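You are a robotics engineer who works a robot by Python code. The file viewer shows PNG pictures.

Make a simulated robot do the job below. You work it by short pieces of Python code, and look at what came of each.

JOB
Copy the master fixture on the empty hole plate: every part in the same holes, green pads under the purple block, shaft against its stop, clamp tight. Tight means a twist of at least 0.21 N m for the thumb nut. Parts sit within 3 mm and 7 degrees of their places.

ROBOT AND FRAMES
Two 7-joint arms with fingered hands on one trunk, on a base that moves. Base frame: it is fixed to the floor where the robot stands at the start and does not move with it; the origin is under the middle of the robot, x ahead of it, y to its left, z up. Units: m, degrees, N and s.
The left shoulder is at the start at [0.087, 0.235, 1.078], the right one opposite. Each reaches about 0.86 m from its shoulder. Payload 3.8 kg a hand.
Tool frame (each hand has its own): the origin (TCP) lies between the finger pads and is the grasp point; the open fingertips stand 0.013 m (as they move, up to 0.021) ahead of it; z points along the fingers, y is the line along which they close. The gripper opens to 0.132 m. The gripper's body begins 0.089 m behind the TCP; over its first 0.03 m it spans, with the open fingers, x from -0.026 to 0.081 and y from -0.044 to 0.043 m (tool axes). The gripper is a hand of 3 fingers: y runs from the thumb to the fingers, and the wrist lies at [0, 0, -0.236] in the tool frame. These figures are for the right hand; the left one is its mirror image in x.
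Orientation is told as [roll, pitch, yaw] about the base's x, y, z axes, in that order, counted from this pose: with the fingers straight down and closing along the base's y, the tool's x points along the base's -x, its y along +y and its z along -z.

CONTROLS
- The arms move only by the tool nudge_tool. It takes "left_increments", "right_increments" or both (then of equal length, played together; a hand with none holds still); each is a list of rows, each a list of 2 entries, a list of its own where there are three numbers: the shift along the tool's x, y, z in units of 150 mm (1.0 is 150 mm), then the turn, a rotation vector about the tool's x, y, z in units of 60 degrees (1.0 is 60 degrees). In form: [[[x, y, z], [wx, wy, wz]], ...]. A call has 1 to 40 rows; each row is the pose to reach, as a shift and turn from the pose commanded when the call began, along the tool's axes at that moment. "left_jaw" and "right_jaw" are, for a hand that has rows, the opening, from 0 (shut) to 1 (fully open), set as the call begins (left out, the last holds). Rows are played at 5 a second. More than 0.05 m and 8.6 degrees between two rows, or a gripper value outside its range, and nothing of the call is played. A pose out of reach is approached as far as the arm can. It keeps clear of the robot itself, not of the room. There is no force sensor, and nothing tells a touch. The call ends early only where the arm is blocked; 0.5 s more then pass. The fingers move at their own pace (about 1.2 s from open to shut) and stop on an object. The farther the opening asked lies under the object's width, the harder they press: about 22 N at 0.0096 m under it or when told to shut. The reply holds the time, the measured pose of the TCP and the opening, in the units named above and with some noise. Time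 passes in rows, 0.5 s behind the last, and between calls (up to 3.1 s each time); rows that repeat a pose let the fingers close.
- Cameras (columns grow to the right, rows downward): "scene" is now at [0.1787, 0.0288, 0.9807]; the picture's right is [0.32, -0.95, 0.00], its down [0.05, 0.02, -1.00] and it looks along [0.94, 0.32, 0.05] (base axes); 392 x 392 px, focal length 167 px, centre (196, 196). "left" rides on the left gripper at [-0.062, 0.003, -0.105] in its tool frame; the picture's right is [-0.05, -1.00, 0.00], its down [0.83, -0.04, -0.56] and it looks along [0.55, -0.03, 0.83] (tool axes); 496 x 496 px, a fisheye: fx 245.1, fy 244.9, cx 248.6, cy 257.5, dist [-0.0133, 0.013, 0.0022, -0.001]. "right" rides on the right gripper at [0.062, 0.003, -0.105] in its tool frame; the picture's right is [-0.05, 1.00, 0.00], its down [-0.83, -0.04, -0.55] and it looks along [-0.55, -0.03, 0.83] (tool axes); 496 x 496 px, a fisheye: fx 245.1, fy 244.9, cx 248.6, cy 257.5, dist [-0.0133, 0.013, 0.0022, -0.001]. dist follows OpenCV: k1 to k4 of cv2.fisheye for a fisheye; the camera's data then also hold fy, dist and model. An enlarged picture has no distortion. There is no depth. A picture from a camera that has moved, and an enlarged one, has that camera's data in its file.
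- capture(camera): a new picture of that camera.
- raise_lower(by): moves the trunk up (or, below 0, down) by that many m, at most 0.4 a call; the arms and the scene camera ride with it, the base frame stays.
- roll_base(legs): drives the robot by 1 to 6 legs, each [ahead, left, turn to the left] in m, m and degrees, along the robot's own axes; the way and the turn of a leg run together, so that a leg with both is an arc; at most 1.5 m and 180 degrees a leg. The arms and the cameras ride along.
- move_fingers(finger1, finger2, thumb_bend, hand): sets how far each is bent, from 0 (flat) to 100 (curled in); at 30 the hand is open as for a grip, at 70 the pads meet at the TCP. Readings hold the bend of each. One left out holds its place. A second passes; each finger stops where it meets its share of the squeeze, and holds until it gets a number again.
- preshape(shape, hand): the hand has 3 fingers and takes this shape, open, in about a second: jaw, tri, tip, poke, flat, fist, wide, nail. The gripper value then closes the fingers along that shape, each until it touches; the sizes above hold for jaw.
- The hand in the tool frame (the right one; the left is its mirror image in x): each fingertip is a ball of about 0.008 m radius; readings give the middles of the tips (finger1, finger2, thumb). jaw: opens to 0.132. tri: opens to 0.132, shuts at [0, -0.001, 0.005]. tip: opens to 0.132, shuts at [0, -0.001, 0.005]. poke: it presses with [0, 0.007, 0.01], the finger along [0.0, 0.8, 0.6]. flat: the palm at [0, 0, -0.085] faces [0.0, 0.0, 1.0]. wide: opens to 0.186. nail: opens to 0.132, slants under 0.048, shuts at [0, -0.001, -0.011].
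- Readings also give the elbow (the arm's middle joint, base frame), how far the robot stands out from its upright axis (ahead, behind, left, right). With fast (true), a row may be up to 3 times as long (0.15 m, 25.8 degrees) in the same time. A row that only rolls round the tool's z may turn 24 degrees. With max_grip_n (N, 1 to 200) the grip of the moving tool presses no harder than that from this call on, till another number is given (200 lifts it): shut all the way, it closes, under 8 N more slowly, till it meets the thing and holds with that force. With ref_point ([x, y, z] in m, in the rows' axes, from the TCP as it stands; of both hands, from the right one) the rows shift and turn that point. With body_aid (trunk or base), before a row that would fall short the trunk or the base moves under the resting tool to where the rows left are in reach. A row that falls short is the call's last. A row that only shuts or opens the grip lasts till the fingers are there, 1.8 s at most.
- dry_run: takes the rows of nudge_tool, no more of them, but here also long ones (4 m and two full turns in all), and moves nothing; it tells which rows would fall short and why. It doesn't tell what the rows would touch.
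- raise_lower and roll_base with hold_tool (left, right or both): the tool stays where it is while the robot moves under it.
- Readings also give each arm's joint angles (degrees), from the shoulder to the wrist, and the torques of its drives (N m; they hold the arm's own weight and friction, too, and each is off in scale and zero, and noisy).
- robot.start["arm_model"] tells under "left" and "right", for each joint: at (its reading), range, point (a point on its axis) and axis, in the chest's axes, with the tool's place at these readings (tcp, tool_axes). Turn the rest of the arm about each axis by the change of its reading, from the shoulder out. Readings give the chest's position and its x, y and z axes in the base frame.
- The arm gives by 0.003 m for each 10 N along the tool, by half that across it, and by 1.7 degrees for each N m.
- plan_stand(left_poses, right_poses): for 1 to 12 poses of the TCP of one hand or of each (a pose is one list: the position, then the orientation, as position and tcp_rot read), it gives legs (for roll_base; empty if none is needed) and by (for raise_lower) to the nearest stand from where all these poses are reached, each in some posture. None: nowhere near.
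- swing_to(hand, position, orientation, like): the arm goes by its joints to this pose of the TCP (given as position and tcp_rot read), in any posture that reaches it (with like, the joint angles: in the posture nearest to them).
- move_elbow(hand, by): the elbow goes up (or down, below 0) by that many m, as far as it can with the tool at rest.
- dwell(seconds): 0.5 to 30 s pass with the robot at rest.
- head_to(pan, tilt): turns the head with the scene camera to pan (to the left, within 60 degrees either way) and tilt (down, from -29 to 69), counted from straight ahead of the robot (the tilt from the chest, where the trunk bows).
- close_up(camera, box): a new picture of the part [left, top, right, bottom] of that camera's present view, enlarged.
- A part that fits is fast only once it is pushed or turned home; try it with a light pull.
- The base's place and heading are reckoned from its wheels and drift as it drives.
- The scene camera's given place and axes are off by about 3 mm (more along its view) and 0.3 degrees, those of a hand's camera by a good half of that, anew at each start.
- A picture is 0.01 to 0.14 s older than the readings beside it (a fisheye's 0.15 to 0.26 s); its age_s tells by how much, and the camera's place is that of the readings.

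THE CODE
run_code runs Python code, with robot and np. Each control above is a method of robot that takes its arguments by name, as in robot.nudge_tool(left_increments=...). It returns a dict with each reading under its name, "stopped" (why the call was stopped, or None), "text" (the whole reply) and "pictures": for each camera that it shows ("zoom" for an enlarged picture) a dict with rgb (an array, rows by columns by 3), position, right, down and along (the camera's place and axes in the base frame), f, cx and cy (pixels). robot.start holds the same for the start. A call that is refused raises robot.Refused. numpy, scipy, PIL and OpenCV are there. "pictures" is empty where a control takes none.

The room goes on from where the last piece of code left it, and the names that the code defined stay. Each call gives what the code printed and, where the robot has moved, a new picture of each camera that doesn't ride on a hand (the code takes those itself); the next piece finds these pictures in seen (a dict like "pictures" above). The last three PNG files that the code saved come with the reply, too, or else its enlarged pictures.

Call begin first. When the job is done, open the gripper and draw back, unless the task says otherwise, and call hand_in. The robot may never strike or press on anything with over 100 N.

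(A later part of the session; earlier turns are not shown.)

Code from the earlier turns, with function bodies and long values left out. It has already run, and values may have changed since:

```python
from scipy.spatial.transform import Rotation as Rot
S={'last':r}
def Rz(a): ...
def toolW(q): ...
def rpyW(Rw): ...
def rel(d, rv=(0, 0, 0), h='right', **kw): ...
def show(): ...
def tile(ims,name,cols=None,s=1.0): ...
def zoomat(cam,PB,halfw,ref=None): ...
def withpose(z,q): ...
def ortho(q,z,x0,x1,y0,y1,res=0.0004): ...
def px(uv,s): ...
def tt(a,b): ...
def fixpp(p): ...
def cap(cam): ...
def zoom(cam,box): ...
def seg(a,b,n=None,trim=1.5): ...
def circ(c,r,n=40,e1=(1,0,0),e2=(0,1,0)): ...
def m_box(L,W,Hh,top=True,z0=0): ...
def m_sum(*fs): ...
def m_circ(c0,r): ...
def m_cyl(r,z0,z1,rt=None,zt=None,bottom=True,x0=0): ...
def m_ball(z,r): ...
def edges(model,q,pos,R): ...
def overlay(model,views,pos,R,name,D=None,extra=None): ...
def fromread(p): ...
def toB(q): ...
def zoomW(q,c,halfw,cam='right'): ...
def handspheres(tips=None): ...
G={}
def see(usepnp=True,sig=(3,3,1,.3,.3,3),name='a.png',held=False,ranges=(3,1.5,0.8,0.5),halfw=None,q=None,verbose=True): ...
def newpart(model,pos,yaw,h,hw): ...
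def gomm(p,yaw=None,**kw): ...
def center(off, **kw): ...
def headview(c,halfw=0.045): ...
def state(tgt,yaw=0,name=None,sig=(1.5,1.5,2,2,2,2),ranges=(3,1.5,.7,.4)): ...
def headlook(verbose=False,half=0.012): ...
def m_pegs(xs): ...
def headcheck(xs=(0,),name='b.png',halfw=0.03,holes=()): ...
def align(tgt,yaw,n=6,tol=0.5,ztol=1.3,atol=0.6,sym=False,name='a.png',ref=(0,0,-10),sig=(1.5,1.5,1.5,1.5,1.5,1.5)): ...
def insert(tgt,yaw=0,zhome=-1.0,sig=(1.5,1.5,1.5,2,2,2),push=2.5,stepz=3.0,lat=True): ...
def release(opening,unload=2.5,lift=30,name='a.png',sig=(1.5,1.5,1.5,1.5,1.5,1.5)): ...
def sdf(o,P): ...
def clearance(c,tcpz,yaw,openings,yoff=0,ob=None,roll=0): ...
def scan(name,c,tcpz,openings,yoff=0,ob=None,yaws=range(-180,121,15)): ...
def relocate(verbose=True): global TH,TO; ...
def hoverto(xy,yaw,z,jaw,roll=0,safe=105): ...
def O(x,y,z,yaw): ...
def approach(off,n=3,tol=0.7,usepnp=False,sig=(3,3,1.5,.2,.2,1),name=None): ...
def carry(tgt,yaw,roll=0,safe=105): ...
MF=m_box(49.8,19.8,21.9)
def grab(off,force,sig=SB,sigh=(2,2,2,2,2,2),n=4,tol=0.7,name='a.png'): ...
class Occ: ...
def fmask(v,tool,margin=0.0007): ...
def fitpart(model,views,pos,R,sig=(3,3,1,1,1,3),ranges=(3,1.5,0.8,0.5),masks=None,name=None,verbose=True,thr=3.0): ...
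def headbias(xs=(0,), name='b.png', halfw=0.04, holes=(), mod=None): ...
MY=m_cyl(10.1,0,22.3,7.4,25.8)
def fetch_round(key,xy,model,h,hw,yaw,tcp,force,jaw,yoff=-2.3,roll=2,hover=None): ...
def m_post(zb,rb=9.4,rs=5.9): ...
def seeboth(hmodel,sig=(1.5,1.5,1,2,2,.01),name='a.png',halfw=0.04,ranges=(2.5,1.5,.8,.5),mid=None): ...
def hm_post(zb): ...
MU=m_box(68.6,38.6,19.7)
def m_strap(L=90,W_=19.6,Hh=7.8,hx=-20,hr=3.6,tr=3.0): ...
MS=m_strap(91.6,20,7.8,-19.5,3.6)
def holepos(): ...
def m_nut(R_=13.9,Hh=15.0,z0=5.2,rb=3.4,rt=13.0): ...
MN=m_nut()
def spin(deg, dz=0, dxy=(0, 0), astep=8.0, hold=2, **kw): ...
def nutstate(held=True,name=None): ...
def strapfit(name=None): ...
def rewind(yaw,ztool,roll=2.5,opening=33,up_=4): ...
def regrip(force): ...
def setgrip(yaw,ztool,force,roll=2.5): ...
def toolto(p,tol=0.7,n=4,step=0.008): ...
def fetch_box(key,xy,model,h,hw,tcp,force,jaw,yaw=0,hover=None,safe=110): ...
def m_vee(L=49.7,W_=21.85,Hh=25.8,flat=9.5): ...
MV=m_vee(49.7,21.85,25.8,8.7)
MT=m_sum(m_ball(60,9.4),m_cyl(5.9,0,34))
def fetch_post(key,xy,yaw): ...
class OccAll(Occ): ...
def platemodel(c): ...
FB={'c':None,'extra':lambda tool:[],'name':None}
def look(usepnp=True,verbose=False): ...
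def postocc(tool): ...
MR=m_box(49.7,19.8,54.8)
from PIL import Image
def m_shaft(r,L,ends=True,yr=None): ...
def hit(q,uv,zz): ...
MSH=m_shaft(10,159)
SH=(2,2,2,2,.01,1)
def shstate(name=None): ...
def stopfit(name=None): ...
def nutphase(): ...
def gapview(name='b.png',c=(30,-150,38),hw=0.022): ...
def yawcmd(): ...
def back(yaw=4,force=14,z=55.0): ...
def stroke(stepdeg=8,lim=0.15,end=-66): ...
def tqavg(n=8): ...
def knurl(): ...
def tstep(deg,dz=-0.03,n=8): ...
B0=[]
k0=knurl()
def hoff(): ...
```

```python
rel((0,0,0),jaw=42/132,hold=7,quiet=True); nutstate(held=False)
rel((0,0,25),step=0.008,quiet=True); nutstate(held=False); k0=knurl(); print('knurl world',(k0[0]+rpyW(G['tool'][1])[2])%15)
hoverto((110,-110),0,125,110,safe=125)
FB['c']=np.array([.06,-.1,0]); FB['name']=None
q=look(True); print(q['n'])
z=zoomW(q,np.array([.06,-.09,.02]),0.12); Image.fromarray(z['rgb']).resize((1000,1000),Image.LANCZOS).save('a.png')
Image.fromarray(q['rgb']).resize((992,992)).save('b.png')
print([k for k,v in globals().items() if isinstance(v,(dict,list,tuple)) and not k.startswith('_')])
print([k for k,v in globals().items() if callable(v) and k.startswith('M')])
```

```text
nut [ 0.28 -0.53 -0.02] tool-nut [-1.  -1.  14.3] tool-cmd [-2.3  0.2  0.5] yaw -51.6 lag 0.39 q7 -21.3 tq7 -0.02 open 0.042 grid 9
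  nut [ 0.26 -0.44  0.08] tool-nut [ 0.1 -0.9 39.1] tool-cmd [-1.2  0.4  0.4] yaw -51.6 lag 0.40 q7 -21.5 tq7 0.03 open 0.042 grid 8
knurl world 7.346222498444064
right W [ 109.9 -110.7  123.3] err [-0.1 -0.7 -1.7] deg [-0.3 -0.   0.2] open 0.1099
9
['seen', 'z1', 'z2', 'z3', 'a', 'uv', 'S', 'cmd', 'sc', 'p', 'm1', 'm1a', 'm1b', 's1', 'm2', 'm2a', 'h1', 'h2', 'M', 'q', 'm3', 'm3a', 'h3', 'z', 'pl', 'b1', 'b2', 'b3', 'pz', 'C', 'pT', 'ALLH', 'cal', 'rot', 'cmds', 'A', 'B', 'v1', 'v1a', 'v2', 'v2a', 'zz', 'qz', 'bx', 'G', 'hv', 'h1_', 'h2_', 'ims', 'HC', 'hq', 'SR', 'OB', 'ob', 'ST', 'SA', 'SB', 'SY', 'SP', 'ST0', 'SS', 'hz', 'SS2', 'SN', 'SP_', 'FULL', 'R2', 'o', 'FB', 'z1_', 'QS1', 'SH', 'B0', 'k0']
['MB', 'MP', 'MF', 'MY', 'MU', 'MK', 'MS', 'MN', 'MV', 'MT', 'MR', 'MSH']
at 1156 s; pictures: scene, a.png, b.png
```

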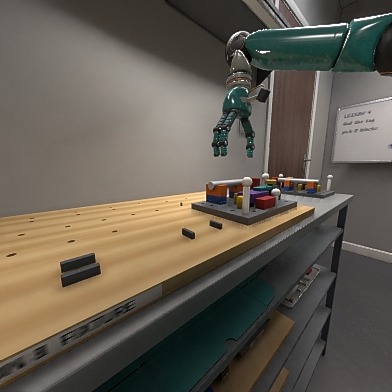

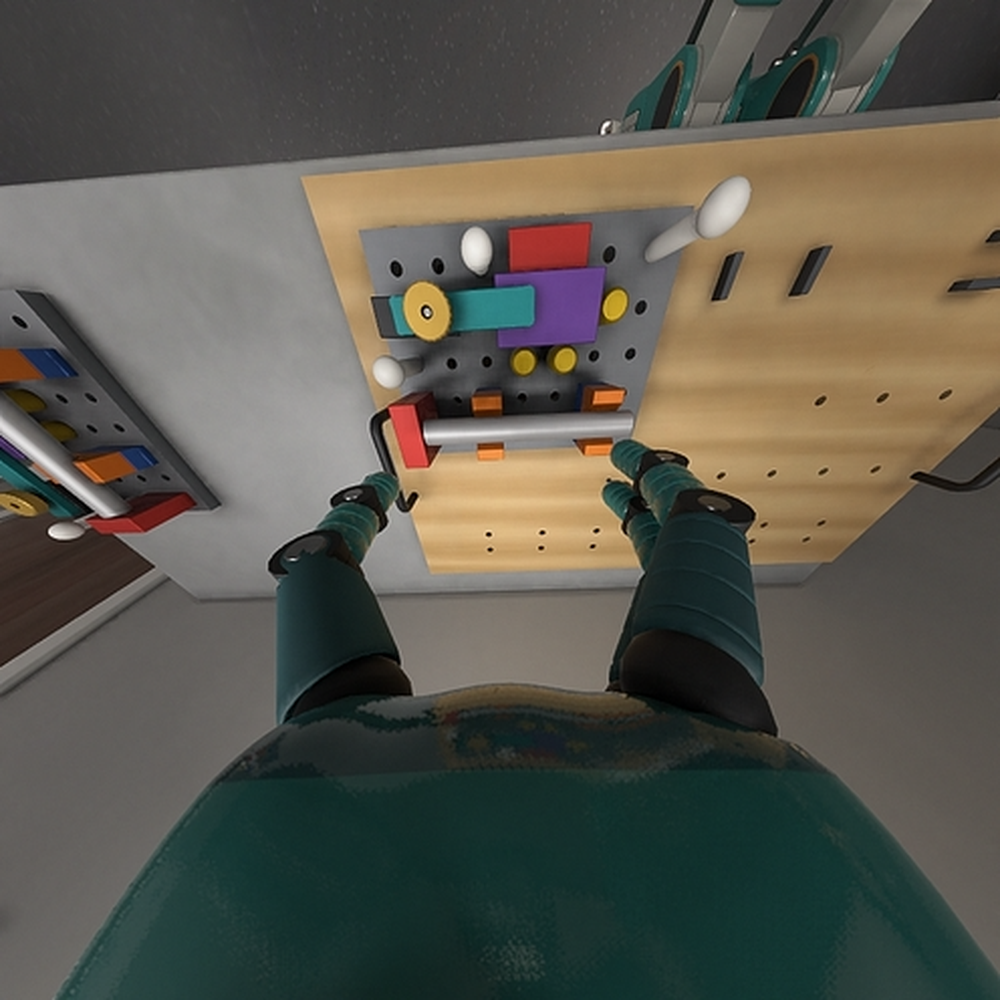

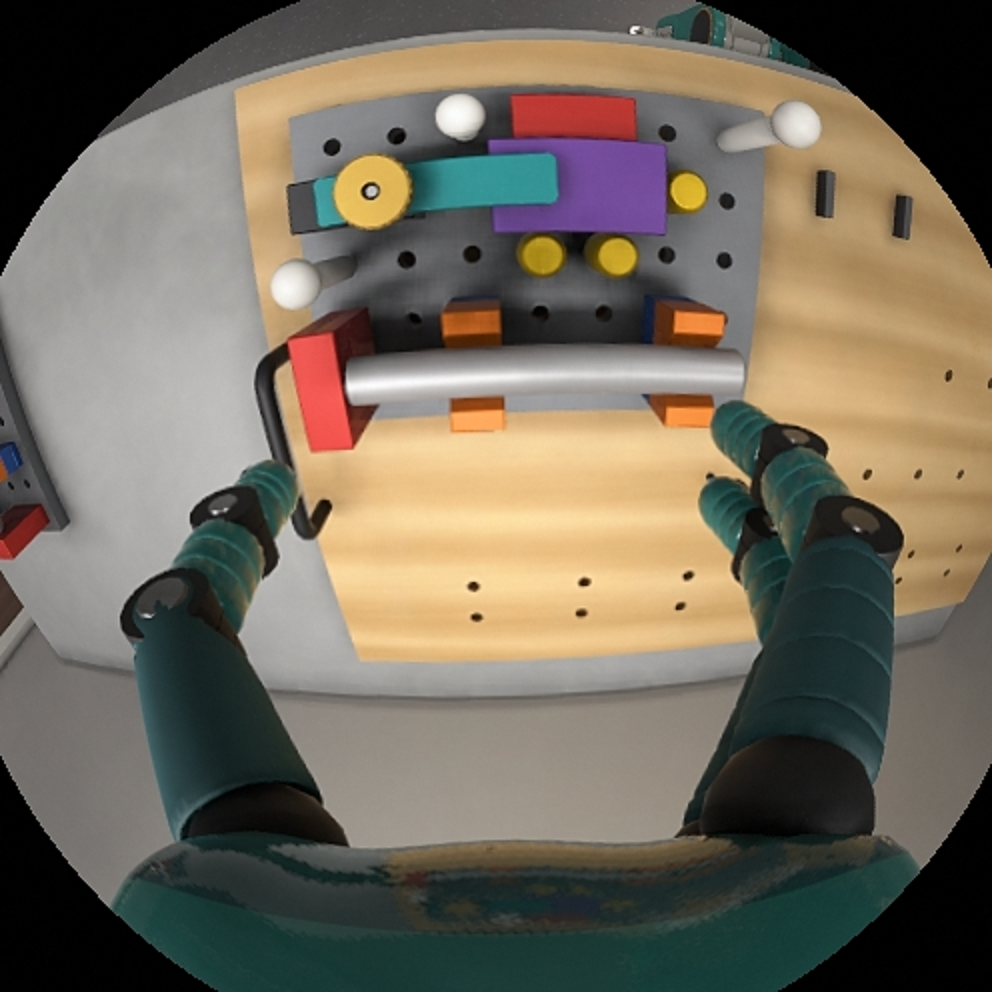

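```python
def chk(q,name,model,pos,yaw,h,hw,sig=(2,2,.3,.2,.2,3),img=None):
    tool=toolW(q); p=np.array(pos,float)/1000
    z=zoomW(q,p+[0,0,h/2000],hw/1000)
    pp,R=fitpart(model,[z],p,Rz(yaw),sig=sig,masks=[Occ(tool,0.002)],ranges=(2.5,1.5,.8,.5),verbose=False,name='t.png')
    print(name,'off',((pp-p)*1000).round(1),'rpy',Rot.from_matrix(R@Rz(yaw).T).as_euler('xyz',degrees=True).round(1))
    return np.array(Image.open('t.png').convert('RGB').resize((500,500)))
hoverto((75,-105),0,105,120,safe=105)
q=look(True); print(q['n'])
for n in['MU','MF','MK','MS','MY','MT','MV','MB']:
    P=np.vstack([a for a,b in globals()[n](np.array([60,60,200.]))]); print(n,P.min(0).round(1),P.max(0).round(1))
ims=[chk(q,'purple',MU,(30.5,-75.3,12),90,20,45),chk(q,'strap',MS,(30.2,-130.8,32),90,8,55),chk(q,'fence',MF,(0,-75,0),90,22,35),chk(q,'nut',MN,(30.2,-150,40),0,16,25)]
Image.fromarray(np.vstack([np.hstack(ims[:2]),np.hstack(ims[2:])])).save('a.png')
```

```text
right W [  73.2 -106.5  107.8] err [-1.8 -1.5  2.8] deg [-0.3 -0.   0.2] open 0.1193
8
MU [-34.3 -19.3   0. ] [34.3 19.3 19.7]
MF [-24.9  -9.9   0. ] [24.9  9.9 21.9]
MK [-25.8 -11.    0. ] [25.8 11.  31.6]
MS [-45.8 -10.    0. ] [45.8 10.   7.8]
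MY [-7.4 -7.4  0. ] [10.1 10.1 25.8]
MT [-8.5 -8.5  0. ] [ 8.9  8.9 65.3]
MV [-24.8 -10.9   0. ] [24.8 10.9 25.8]
MB [-24.8 -10.9   0. ] [24.8 10.9 19.8]
purple off [0.  0.2 0. ] rpy [ 0.  -0.  -0.1]
strap off [-0.6  0.9  0. ] rpy [ 0.  -0.   0.6]
fence off [ 0.3 -0.  -0. ] rpy [0.  0.  1.1]
nut off [0. 0. 0.] rpy [-0. -0. -0.]
at 1157 s; pictures: scene, t.png, a.png
```

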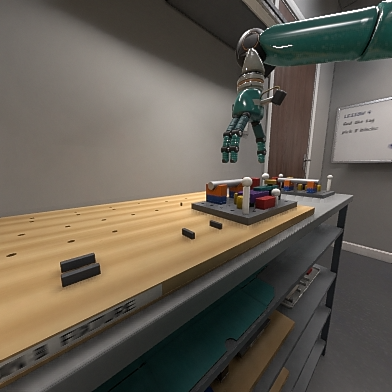

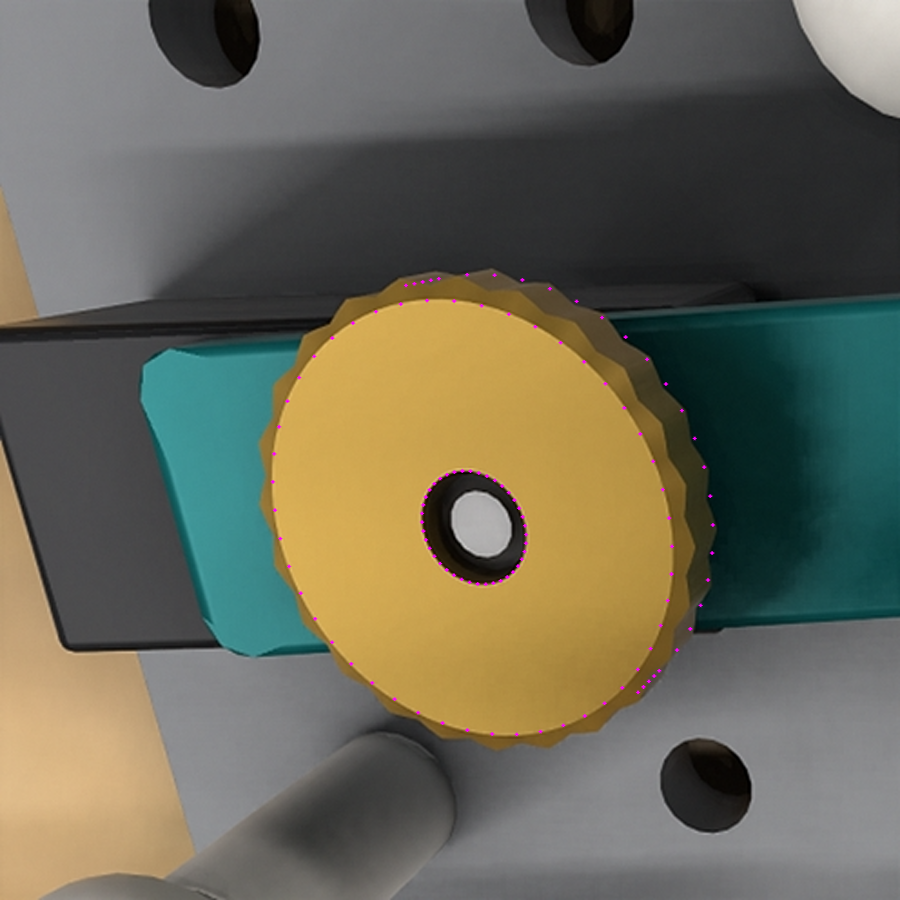

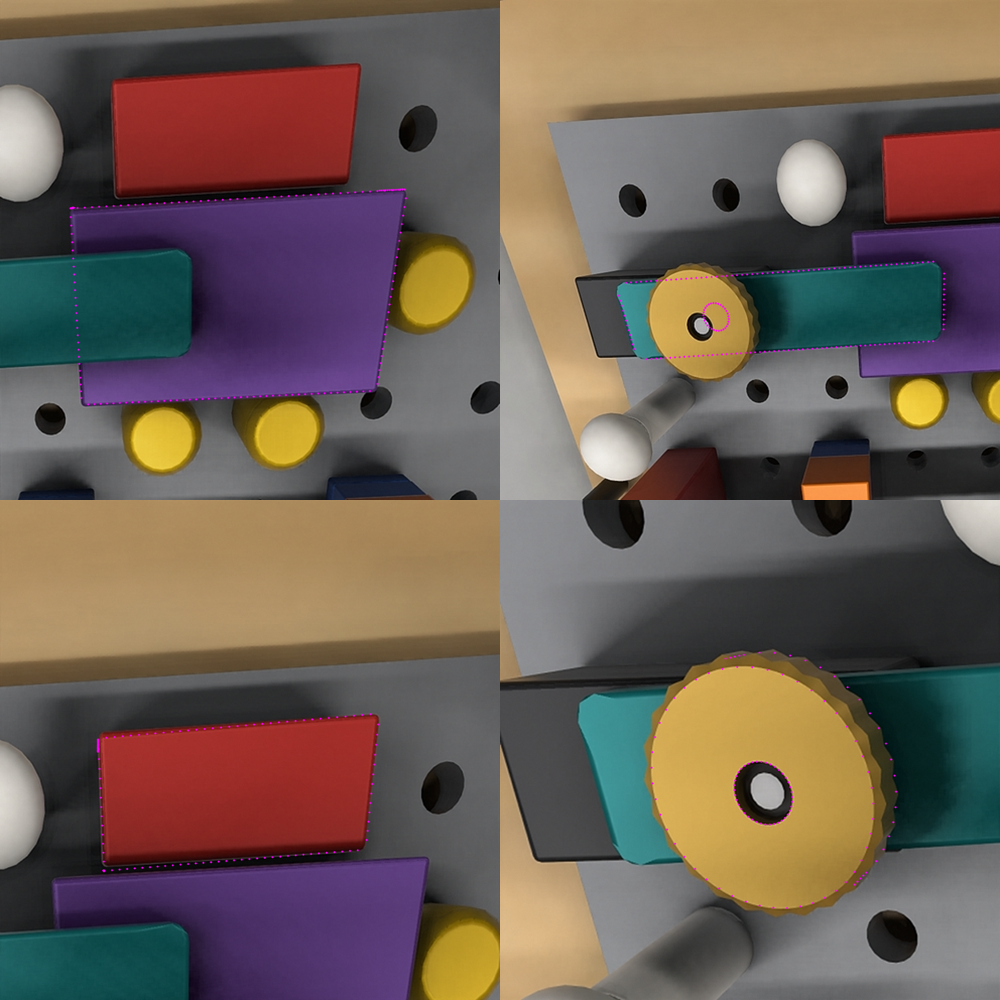

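```python
hoverto((135,-167,),0,100,120,safe=105)
FB['c']=np.array([.08,-.15,0])
q=look(True); print(q['n'],(q['position']*1000).round(1))
z=zoomW(q,np.array([.105,-.170,.05]),0.016); Image.fromarray(z['rgb']).resize((900,900),Image.LANCZOS).save('b.png')
ims=[chk(q,'stop',MR,(105,-180,0),0,55,45,sig=(2,2,.5,2,2,3)),chk(q,'v2',MV,(105,-120,20),0,26,35),chk(q,'post62',MT,(60,-180,0),0,70,35,sig=(2,2,.5,2,2,.01)),chk(q,'shaft',MSH,(105,-90,44),0,0,75,sig=(2,2,1,.2,.01,1))]
Image.fromarray(np.vstack([np.hstack(ims[:2]),np.hstack(ims[2:])])).save('a.png')
```

```text
right W [ 134.4 -167.7  101.3] err [-0.6 -0.7  1.3] deg [-0.2  0.1  0.3] open 0.1193
-1 [  72.8 -164.1  207.5]
stop off [ 0.4 -0.1 -0.1] rpy [-0.  -0.2 -0.7]
v2 off [-0.7  0.3  0.1] rpy [-0.   0.  -0.1]
post62 off [-0.7  0.1 -0.1] rpy [-0.   0.5 -0. ]
shaft off [-0.3 -0.1 -0.5] rpy [-0.  0.  0.]
at 1159 s; pictures: scene, b.png, t.png, a.png
```

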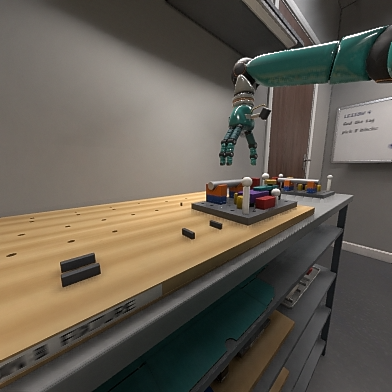

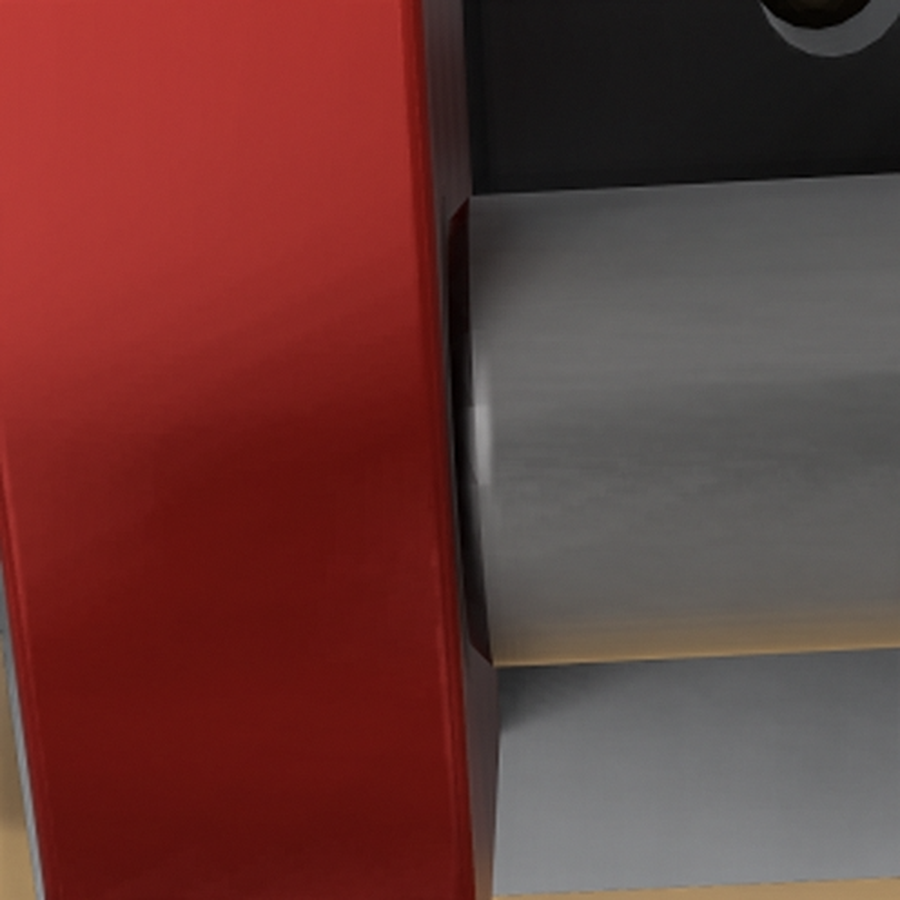

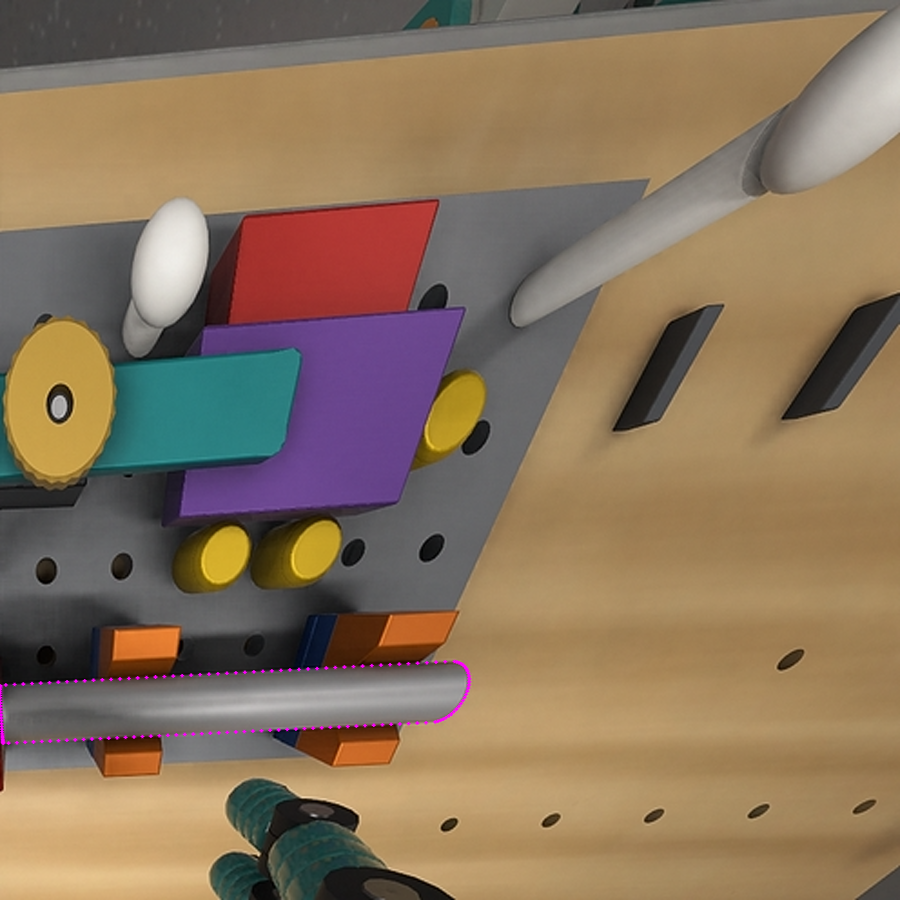

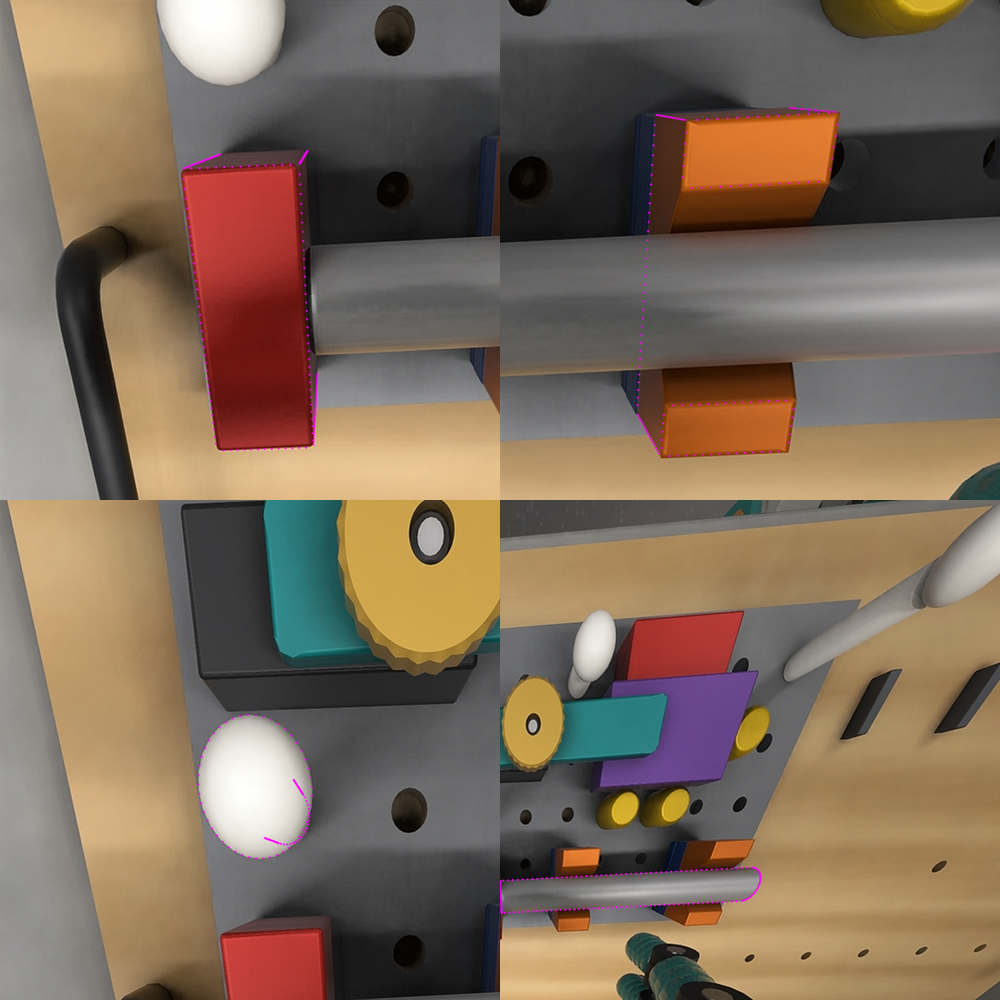

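```python
rel((0,-5.6,0),quiet=True)
q=look(True); print((q['position']*1000).round(1))
z=zoomW(q,np.array([.105,-.170,.047]),0.013); Image.fromarray(z['rgb']).resize((800,800),Image.LANCZOS).save('b.png')
ims=[]
for n in['m1','m1a','m1b','m2','m2a','m3','m3a']:
    v=globals()[n]
    if isinstance(v,dict) and 'rgb' in v:
        print(n,v['rgb'].shape); ims.append(np.array(Image.fromarray(v['rgb']).resize((500,500),Image.LANCZOS)))
while len(ims)<8: ims.append(np.zeros((500,500,3),np.uint8))
Image.fromarray(np.vstack([np.hstack(ims[:4]),np.hstack(ims[4:8])])).save('a.png')
```

```text
[  73.  -170.4  206.6]
m1 (496, 496, 3)
m1a (496, 496, 3)
m1b (496, 496, 3)
m2 (496, 496, 3)
m2a (496, 496, 3)
m3 (496, 496, 3)
m3a (496, 496, 3)
at 1160 s; pictures: scene, b.png, a.png
```

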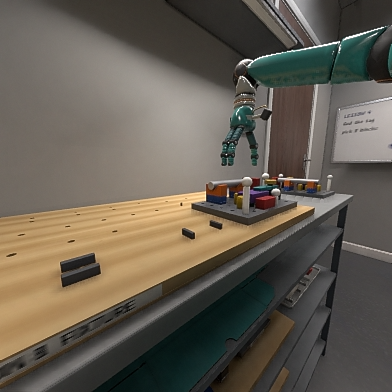

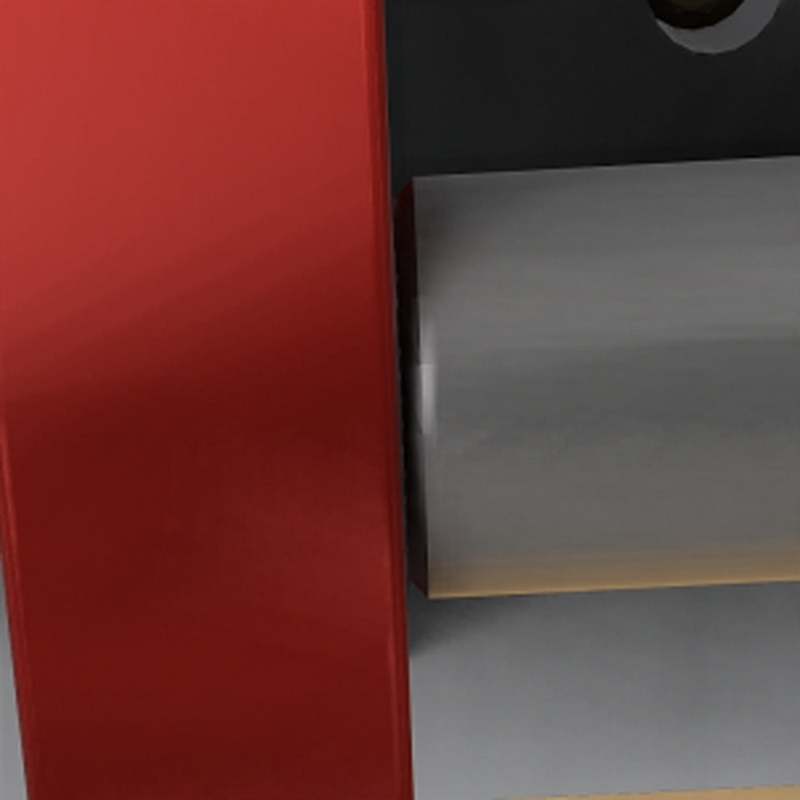

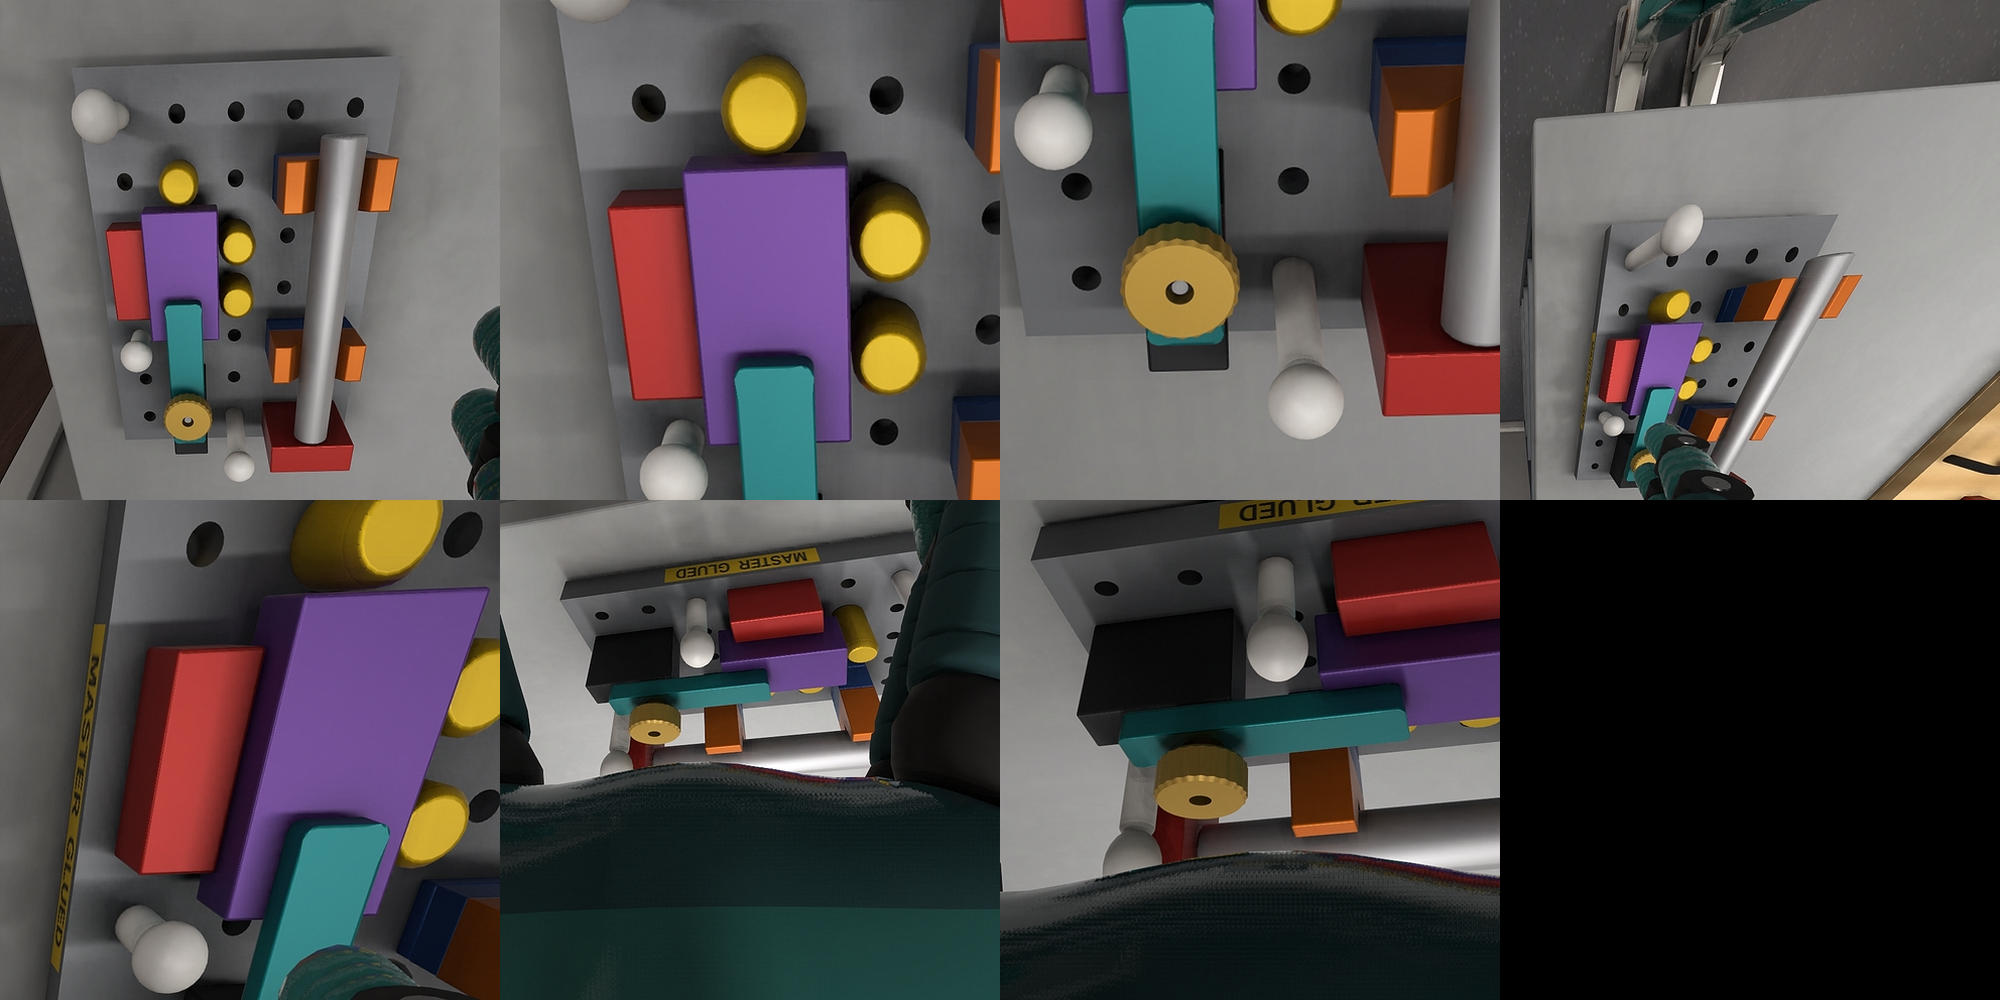

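```python
hoverto((105.5,-80,),-90,70,36,safe=110)
FB['c']=np.array([.075,-.03,0])
newpart(MSH,[104.5,-90.1,43.3],0,0,85)
see(True,sig=SH,name=None,verbose=False)
approach(np.array([-0.6,12,4.3]),n=4,usepnp=True,sig=SH)
see(True,sig=SH,name=None); stopfit()
rel((0,0,0),jaw=0,hold=8,max_grip_n=4,quiet=True)
see(True,sig=SH,name=None); stopfit('a.png')
```

```text
right W [103.7 -80.   70.4] err [-1.8 -0.   0.4] deg [ 0.1 -0.1 -0.1] open 0.0359
  approach err [ 0.6 -0.8 -0.2] meas-cmd z 0.2
  approach err [ 0.6 -0.9 -0.2] meas-cmd z 0.3
  approach err [-0.2 -0.2  0.9] meas-cmd z 1.4
  approach err [ 0.5  0.5 -0.2] meas-cmd z 0.1
  part [104.36 -90.23  43.31] rpy [-0.07 -0.    0.01] n 150 in 0.96 med 0.05
  tool [104.3 -77.7  47.4] [  0.18   0.05 -89.8 ] grid n -1  tool-part mm [-0.1 12.5  4.1]
  stop top [ 104.74 -179.15   -0.  ]
  part [104.38 -90.25  43.1 ] rpy [-0.21  0.    0.02] n 134 in 0.97 med 0.04
  tool [104.2 -77.7  47.4] [  0.18   0.06 -89.8 ] grid n -1  tool-part mm [-0.2 12.5  4.3]
  stop top [ 104.85 -179.34   -0.  ]
at 1169 s; pictures: scene, a.png
```

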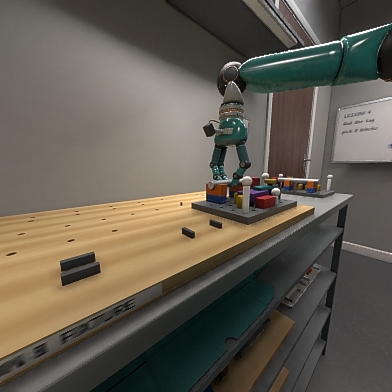

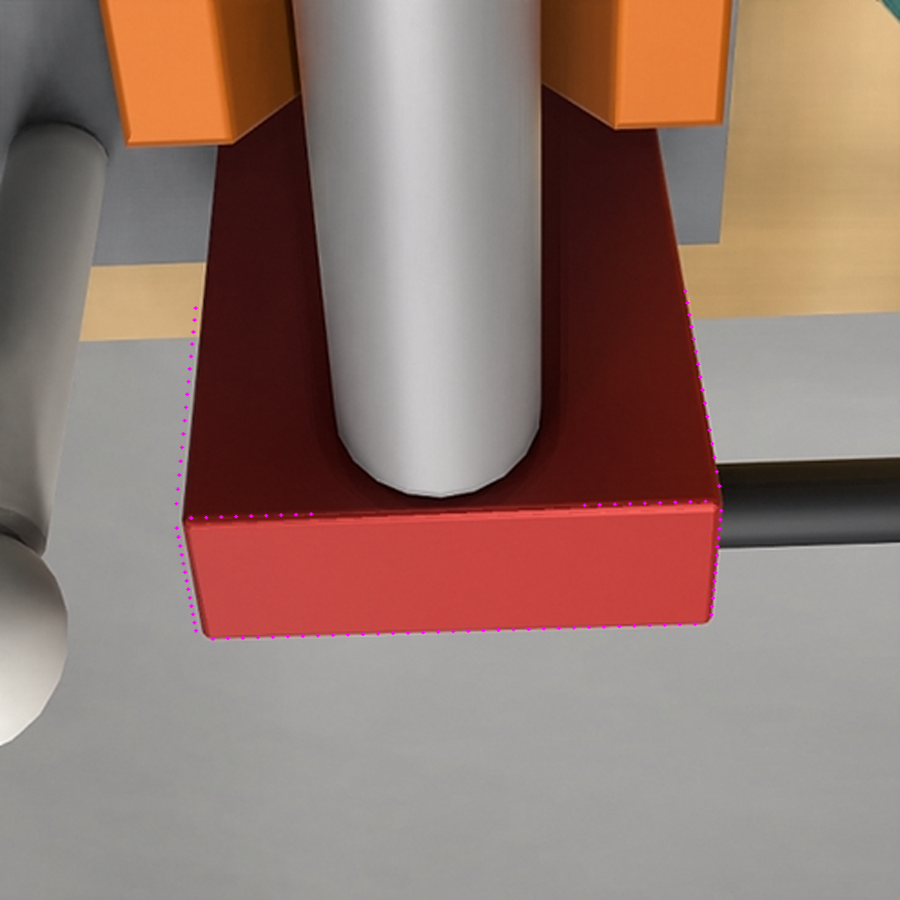

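```python
for k in range(8):
    rel((0,-0.25,0),step=0.001,quiet=True); shstate(); stopfit('a.png')
    if G['pos'][1]*1000<-90.55: break
```

```text
shaft [104.4  -90.25  43.13] [-0.21  0.    0.01] tool-part [-0.2 12.5  4.3] tool-cmd [-2.1  0.6 -0.4] grid -1 [7.57, 6.15, 6.32, -0.91]
  stop top [ 104.87 -179.34   -0.  ]
  shaft [104.4  -90.24  43.15] [-0.22  0.    0.01] tool-part [-0.2 12.5  4.3] tool-cmd [-2.1  0.9 -0.4] grid -1 [7.68, 6.87, 5.81, -1.28]
  stop top [ 104.88 -179.38   -0.  ]
  shaft [104.36 -90.27  43.45] [0.11 0.02 0.03] tool-part [-0.2 12.5  4.5] tool-cmd [-2.1  1.1  0.2] grid -1 [7.96, 6.88, 5.94, -1.29]
  stop top [ 104.87 -179.47   -0.  ]
  shaft [104.53 -91.37  43.39] [ 0.04 -0.01 -0.17] tool-part [-0.1 12.4  4.4] tool-cmd [-1.9  0.1  0. ] grid -1 [7.81, 7.29, 5.99, -1.36]
  stop top [ 104.92 -180.95    0.  ]
at 1172 s; pictures: scene, a.png
```

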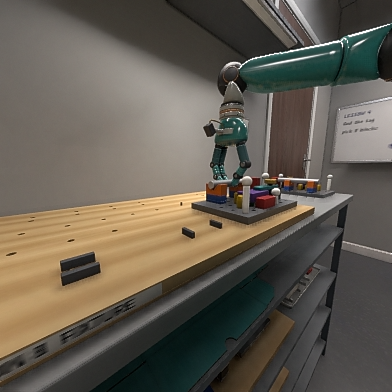

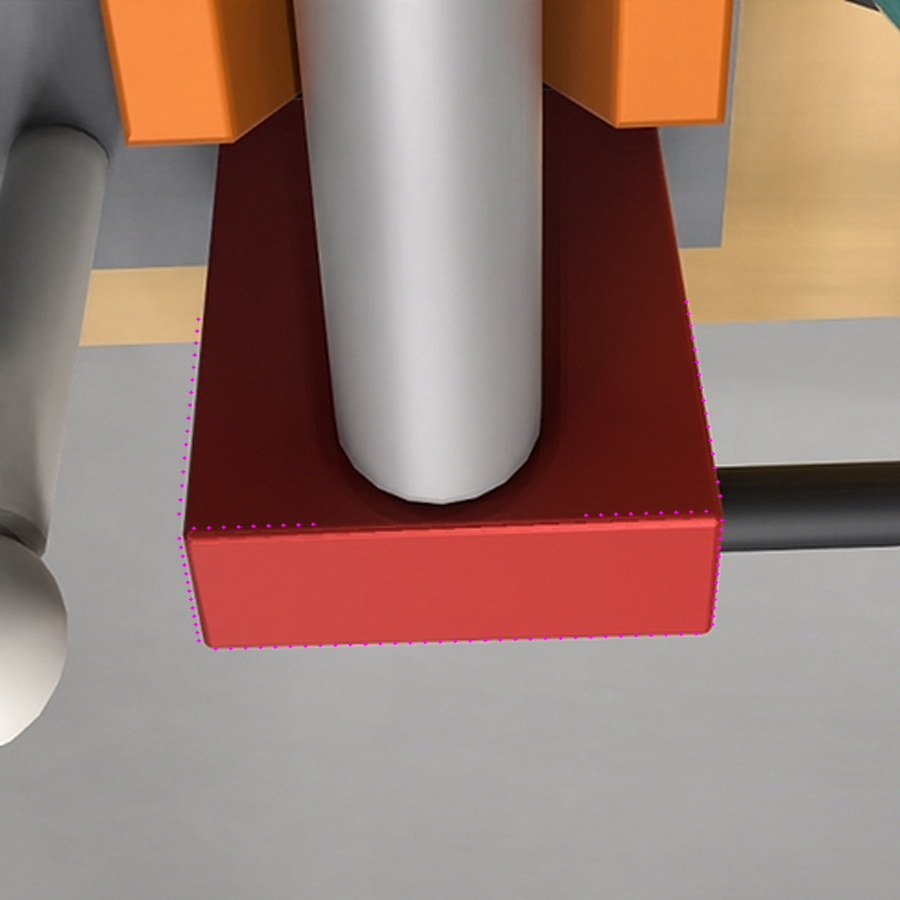

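```python
for k in range(24):
    y=G['pos'][1]*1000
    if -90.9<y<-90.45: break
    rel((0,0.3 if y<-90.9 else -0.3,0),step=0.001,quiet=True); shstate()
stopfit('a.png')
```

```text
shaft [104.47 -91.54  43.38] [ 0.06 -0.   -0.1 ] tool-part [-0.1 12.4  4.4] tool-cmd [-2.  -0.3 -0. ] grid -1 [7.86, 6.85, 5.74, -1.4]
  shaft [104.45 -91.55  43.45] [ 0.09 -0.   -0.12] tool-part [-0.1 12.4  4.3] tool-cmd [-2.  -0.6 -0. ] grid -1 [7.97, 6.53, 6.32, -1.22]
  shaft [104.28 -91.4   43.41] [0.04 0.02 0.13] tool-part [-0.2 12.5  4.5] tool-cmd [-2.2 -0.7  0.1] grid -1 [8.07, 6.93, 6.41, -1.51]
  shaft [104.02 -90.95  43.78] [0.49 0.01 0.41] tool-part [-0.3 12.5  4.7] tool-cmd [-2.5 -0.6  0.7] grid -1 [7.98, 7.08, 6.09, -1.81]
  shaft [104.12 -89.78  43.45] [0.12 0.01 0.35] tool-part [-0.3 12.6  4.6] tool-cmd [-2.5  0.4  0.3] grid -1 [7.58, 6.61, 6.0, -0.79]
  shaft [104.02 -89.64  43.57] [ 0.23 -0.    0.41] tool-part [-0.3 12.5  4.6] tool-cmd [-2.6  0.8  0.3] grid -1 [7.95, 6.72, 6.29, -1.24]
  shaft [104.4  -90.3   43.32] [-0.1   0.01 -0.03] tool-part [ 0.1 12.5  4.7] tool-cmd [-1.8  0.4  0.2] grid -1 [7.82, 6.75, 5.74, -1.24]
  shaft [104.42 -90.31  43.3 ] [-0.14  0.   -0.  ] tool-part [ 0.1 12.5  4.7] tool-cmd [-1.8  0.7  0.2] grid -1 [7.83, 6.58, 6.5, -1.64]
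  shaft [104.42 -90.3   43.22] [-0.16  0.   -0.  ] tool-part [ 0.1 12.5  4.7] tool-cmd [-1.8  1.   0.2] grid -1 [7.82, 6.81, 6.08, -1.28]
  shaft [104.32 -90.68  43.18] [-0.15 -0.01  0.04] tool-part [-0.1 12.4  4.7] tool-cmd [-2.1  0.8  0. ] grid -1 [7.36, 6.84, 5.63, -1.54]
  stop top [ 104.87 -179.73   -0.  ]
at 1179 s; pictures: scene, a.png
```

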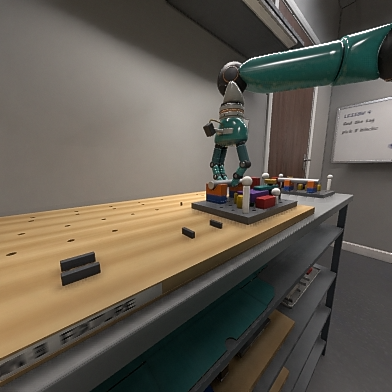

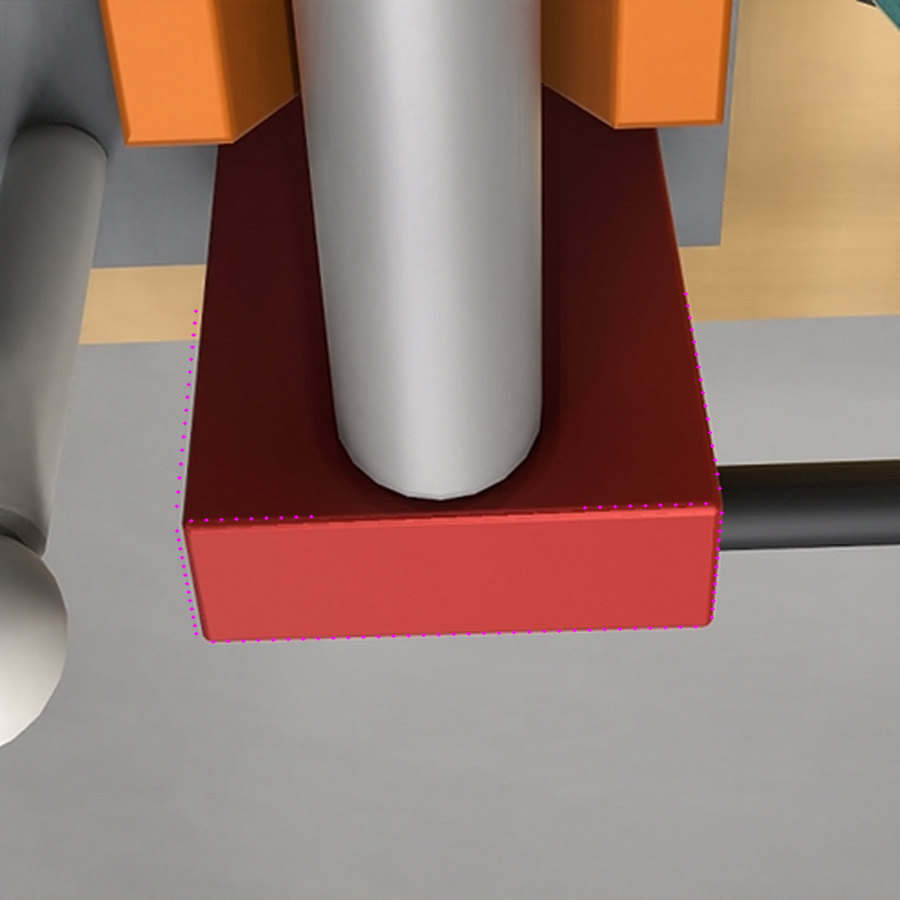

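```python
rel((0,0,0),jaw=36/132,hold=7,quiet=True)
see(True,sig=SH,name=None); stopfit()
rel((0,0,45),step=0.008,quiet=True)
hoverto((135,-172,),0,100,120,safe=110)
robot.dwell(seconds=10)
FB['c']=np.array([.08,-.15,0])
q=look(True); print(q['n'],(q['position']*1000).round(1))
z=zoomW(q,np.array([.105,-.170,.047]),0.013); Image.fromarray(z['rgb']).resize((800,800),Image.LANCZOS).save('b.png')
ims=[chk(q,'stop',MR,(105,-180,0),0,55,45,sig=(2,2,.5,2,2,3)),chk(q,'shaft',MSH,(105,-90,44),0,0,75,sig=(2,2,1,.2,.01,1))]
hoverto((100,-45,),0,105,120,safe=105); FB['c']=np.array([.07,-.04,0])
q=look(True); print(q['n'])
ims=[chk(q,'v1',MV,(105,-30,20),0,26,35),chk(q,'v2',MV,(105,-120,20),0,26,35),chk(q,'post00',MT,(0,0,0),0,70,35,sig=(2,2,.5,2,2,.01)),chk(q,'pin11',MY,(30,-30,0),0,26,25,sig=(2,2,.5,.2,.2,.01)),chk(q,'pin22',MY,(60,-60,0),0,26,25,sig=(2,2,.5,.2,.2,.01)),chk(q,'pin32',MY,(60,-90,0),0,26,25,sig=(2,2,.5,.2,.2,.01))]
Image.fromarray(np.vstack([np.hstack(ims[:3]),np.hstack(ims[3:])])).save('a.png')
```

```text
part [104.36 -90.63  43.18] rpy [-0.11 -0.01 -0.01] n 151 in 0.95 med 0.04
  tool [103.8 -78.6  47.9] [  0.17   0.07 -89.79] grid n -1  tool-part mm [-0.5 12.1  4.7]
  stop top [ 104.8 -179.5   -0. ]
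right W [ 135.  -171.8  101.3] err [-0.   0.2  1.3] deg [-0.  -0.3 -0.1] open 0.1193
-1 [  73.5 -168.5  205.9]
stop off [ 0.4 -0.2 -0.1] rpy [ 0.3 -0.2 -0.5]
shaft off [-0.3  0.1 -0.9] rpy [-0. -0. -0.]
right W [ 97.6 -45.2 106. ] err [-2.4 -0.2  1. ] deg [ 0.1 -0.  -0.2] open 0.1193
9
v1 off [-0.6 -0.2  0.1] rpy [0.  0.  0.2]
v2 off [-0.7  0.3  0.1] rpy [0.  0.  0.5]
post00 off [-0.5  0.4  0. ] rpy [0.3 0.5 0. ]
pin11 off [-0.1  0.6 -0.1] rpy [0. 0. 0.]
pin22 off [ 0.6  0.3 -0. ] rpy [-0.  0. -0.]
pin32 off [ 0.4 -0.5 -0. ] rpy [0. 0. 0.]
at 1200 s; pictures: scene, b.png, t.png, a.png
```

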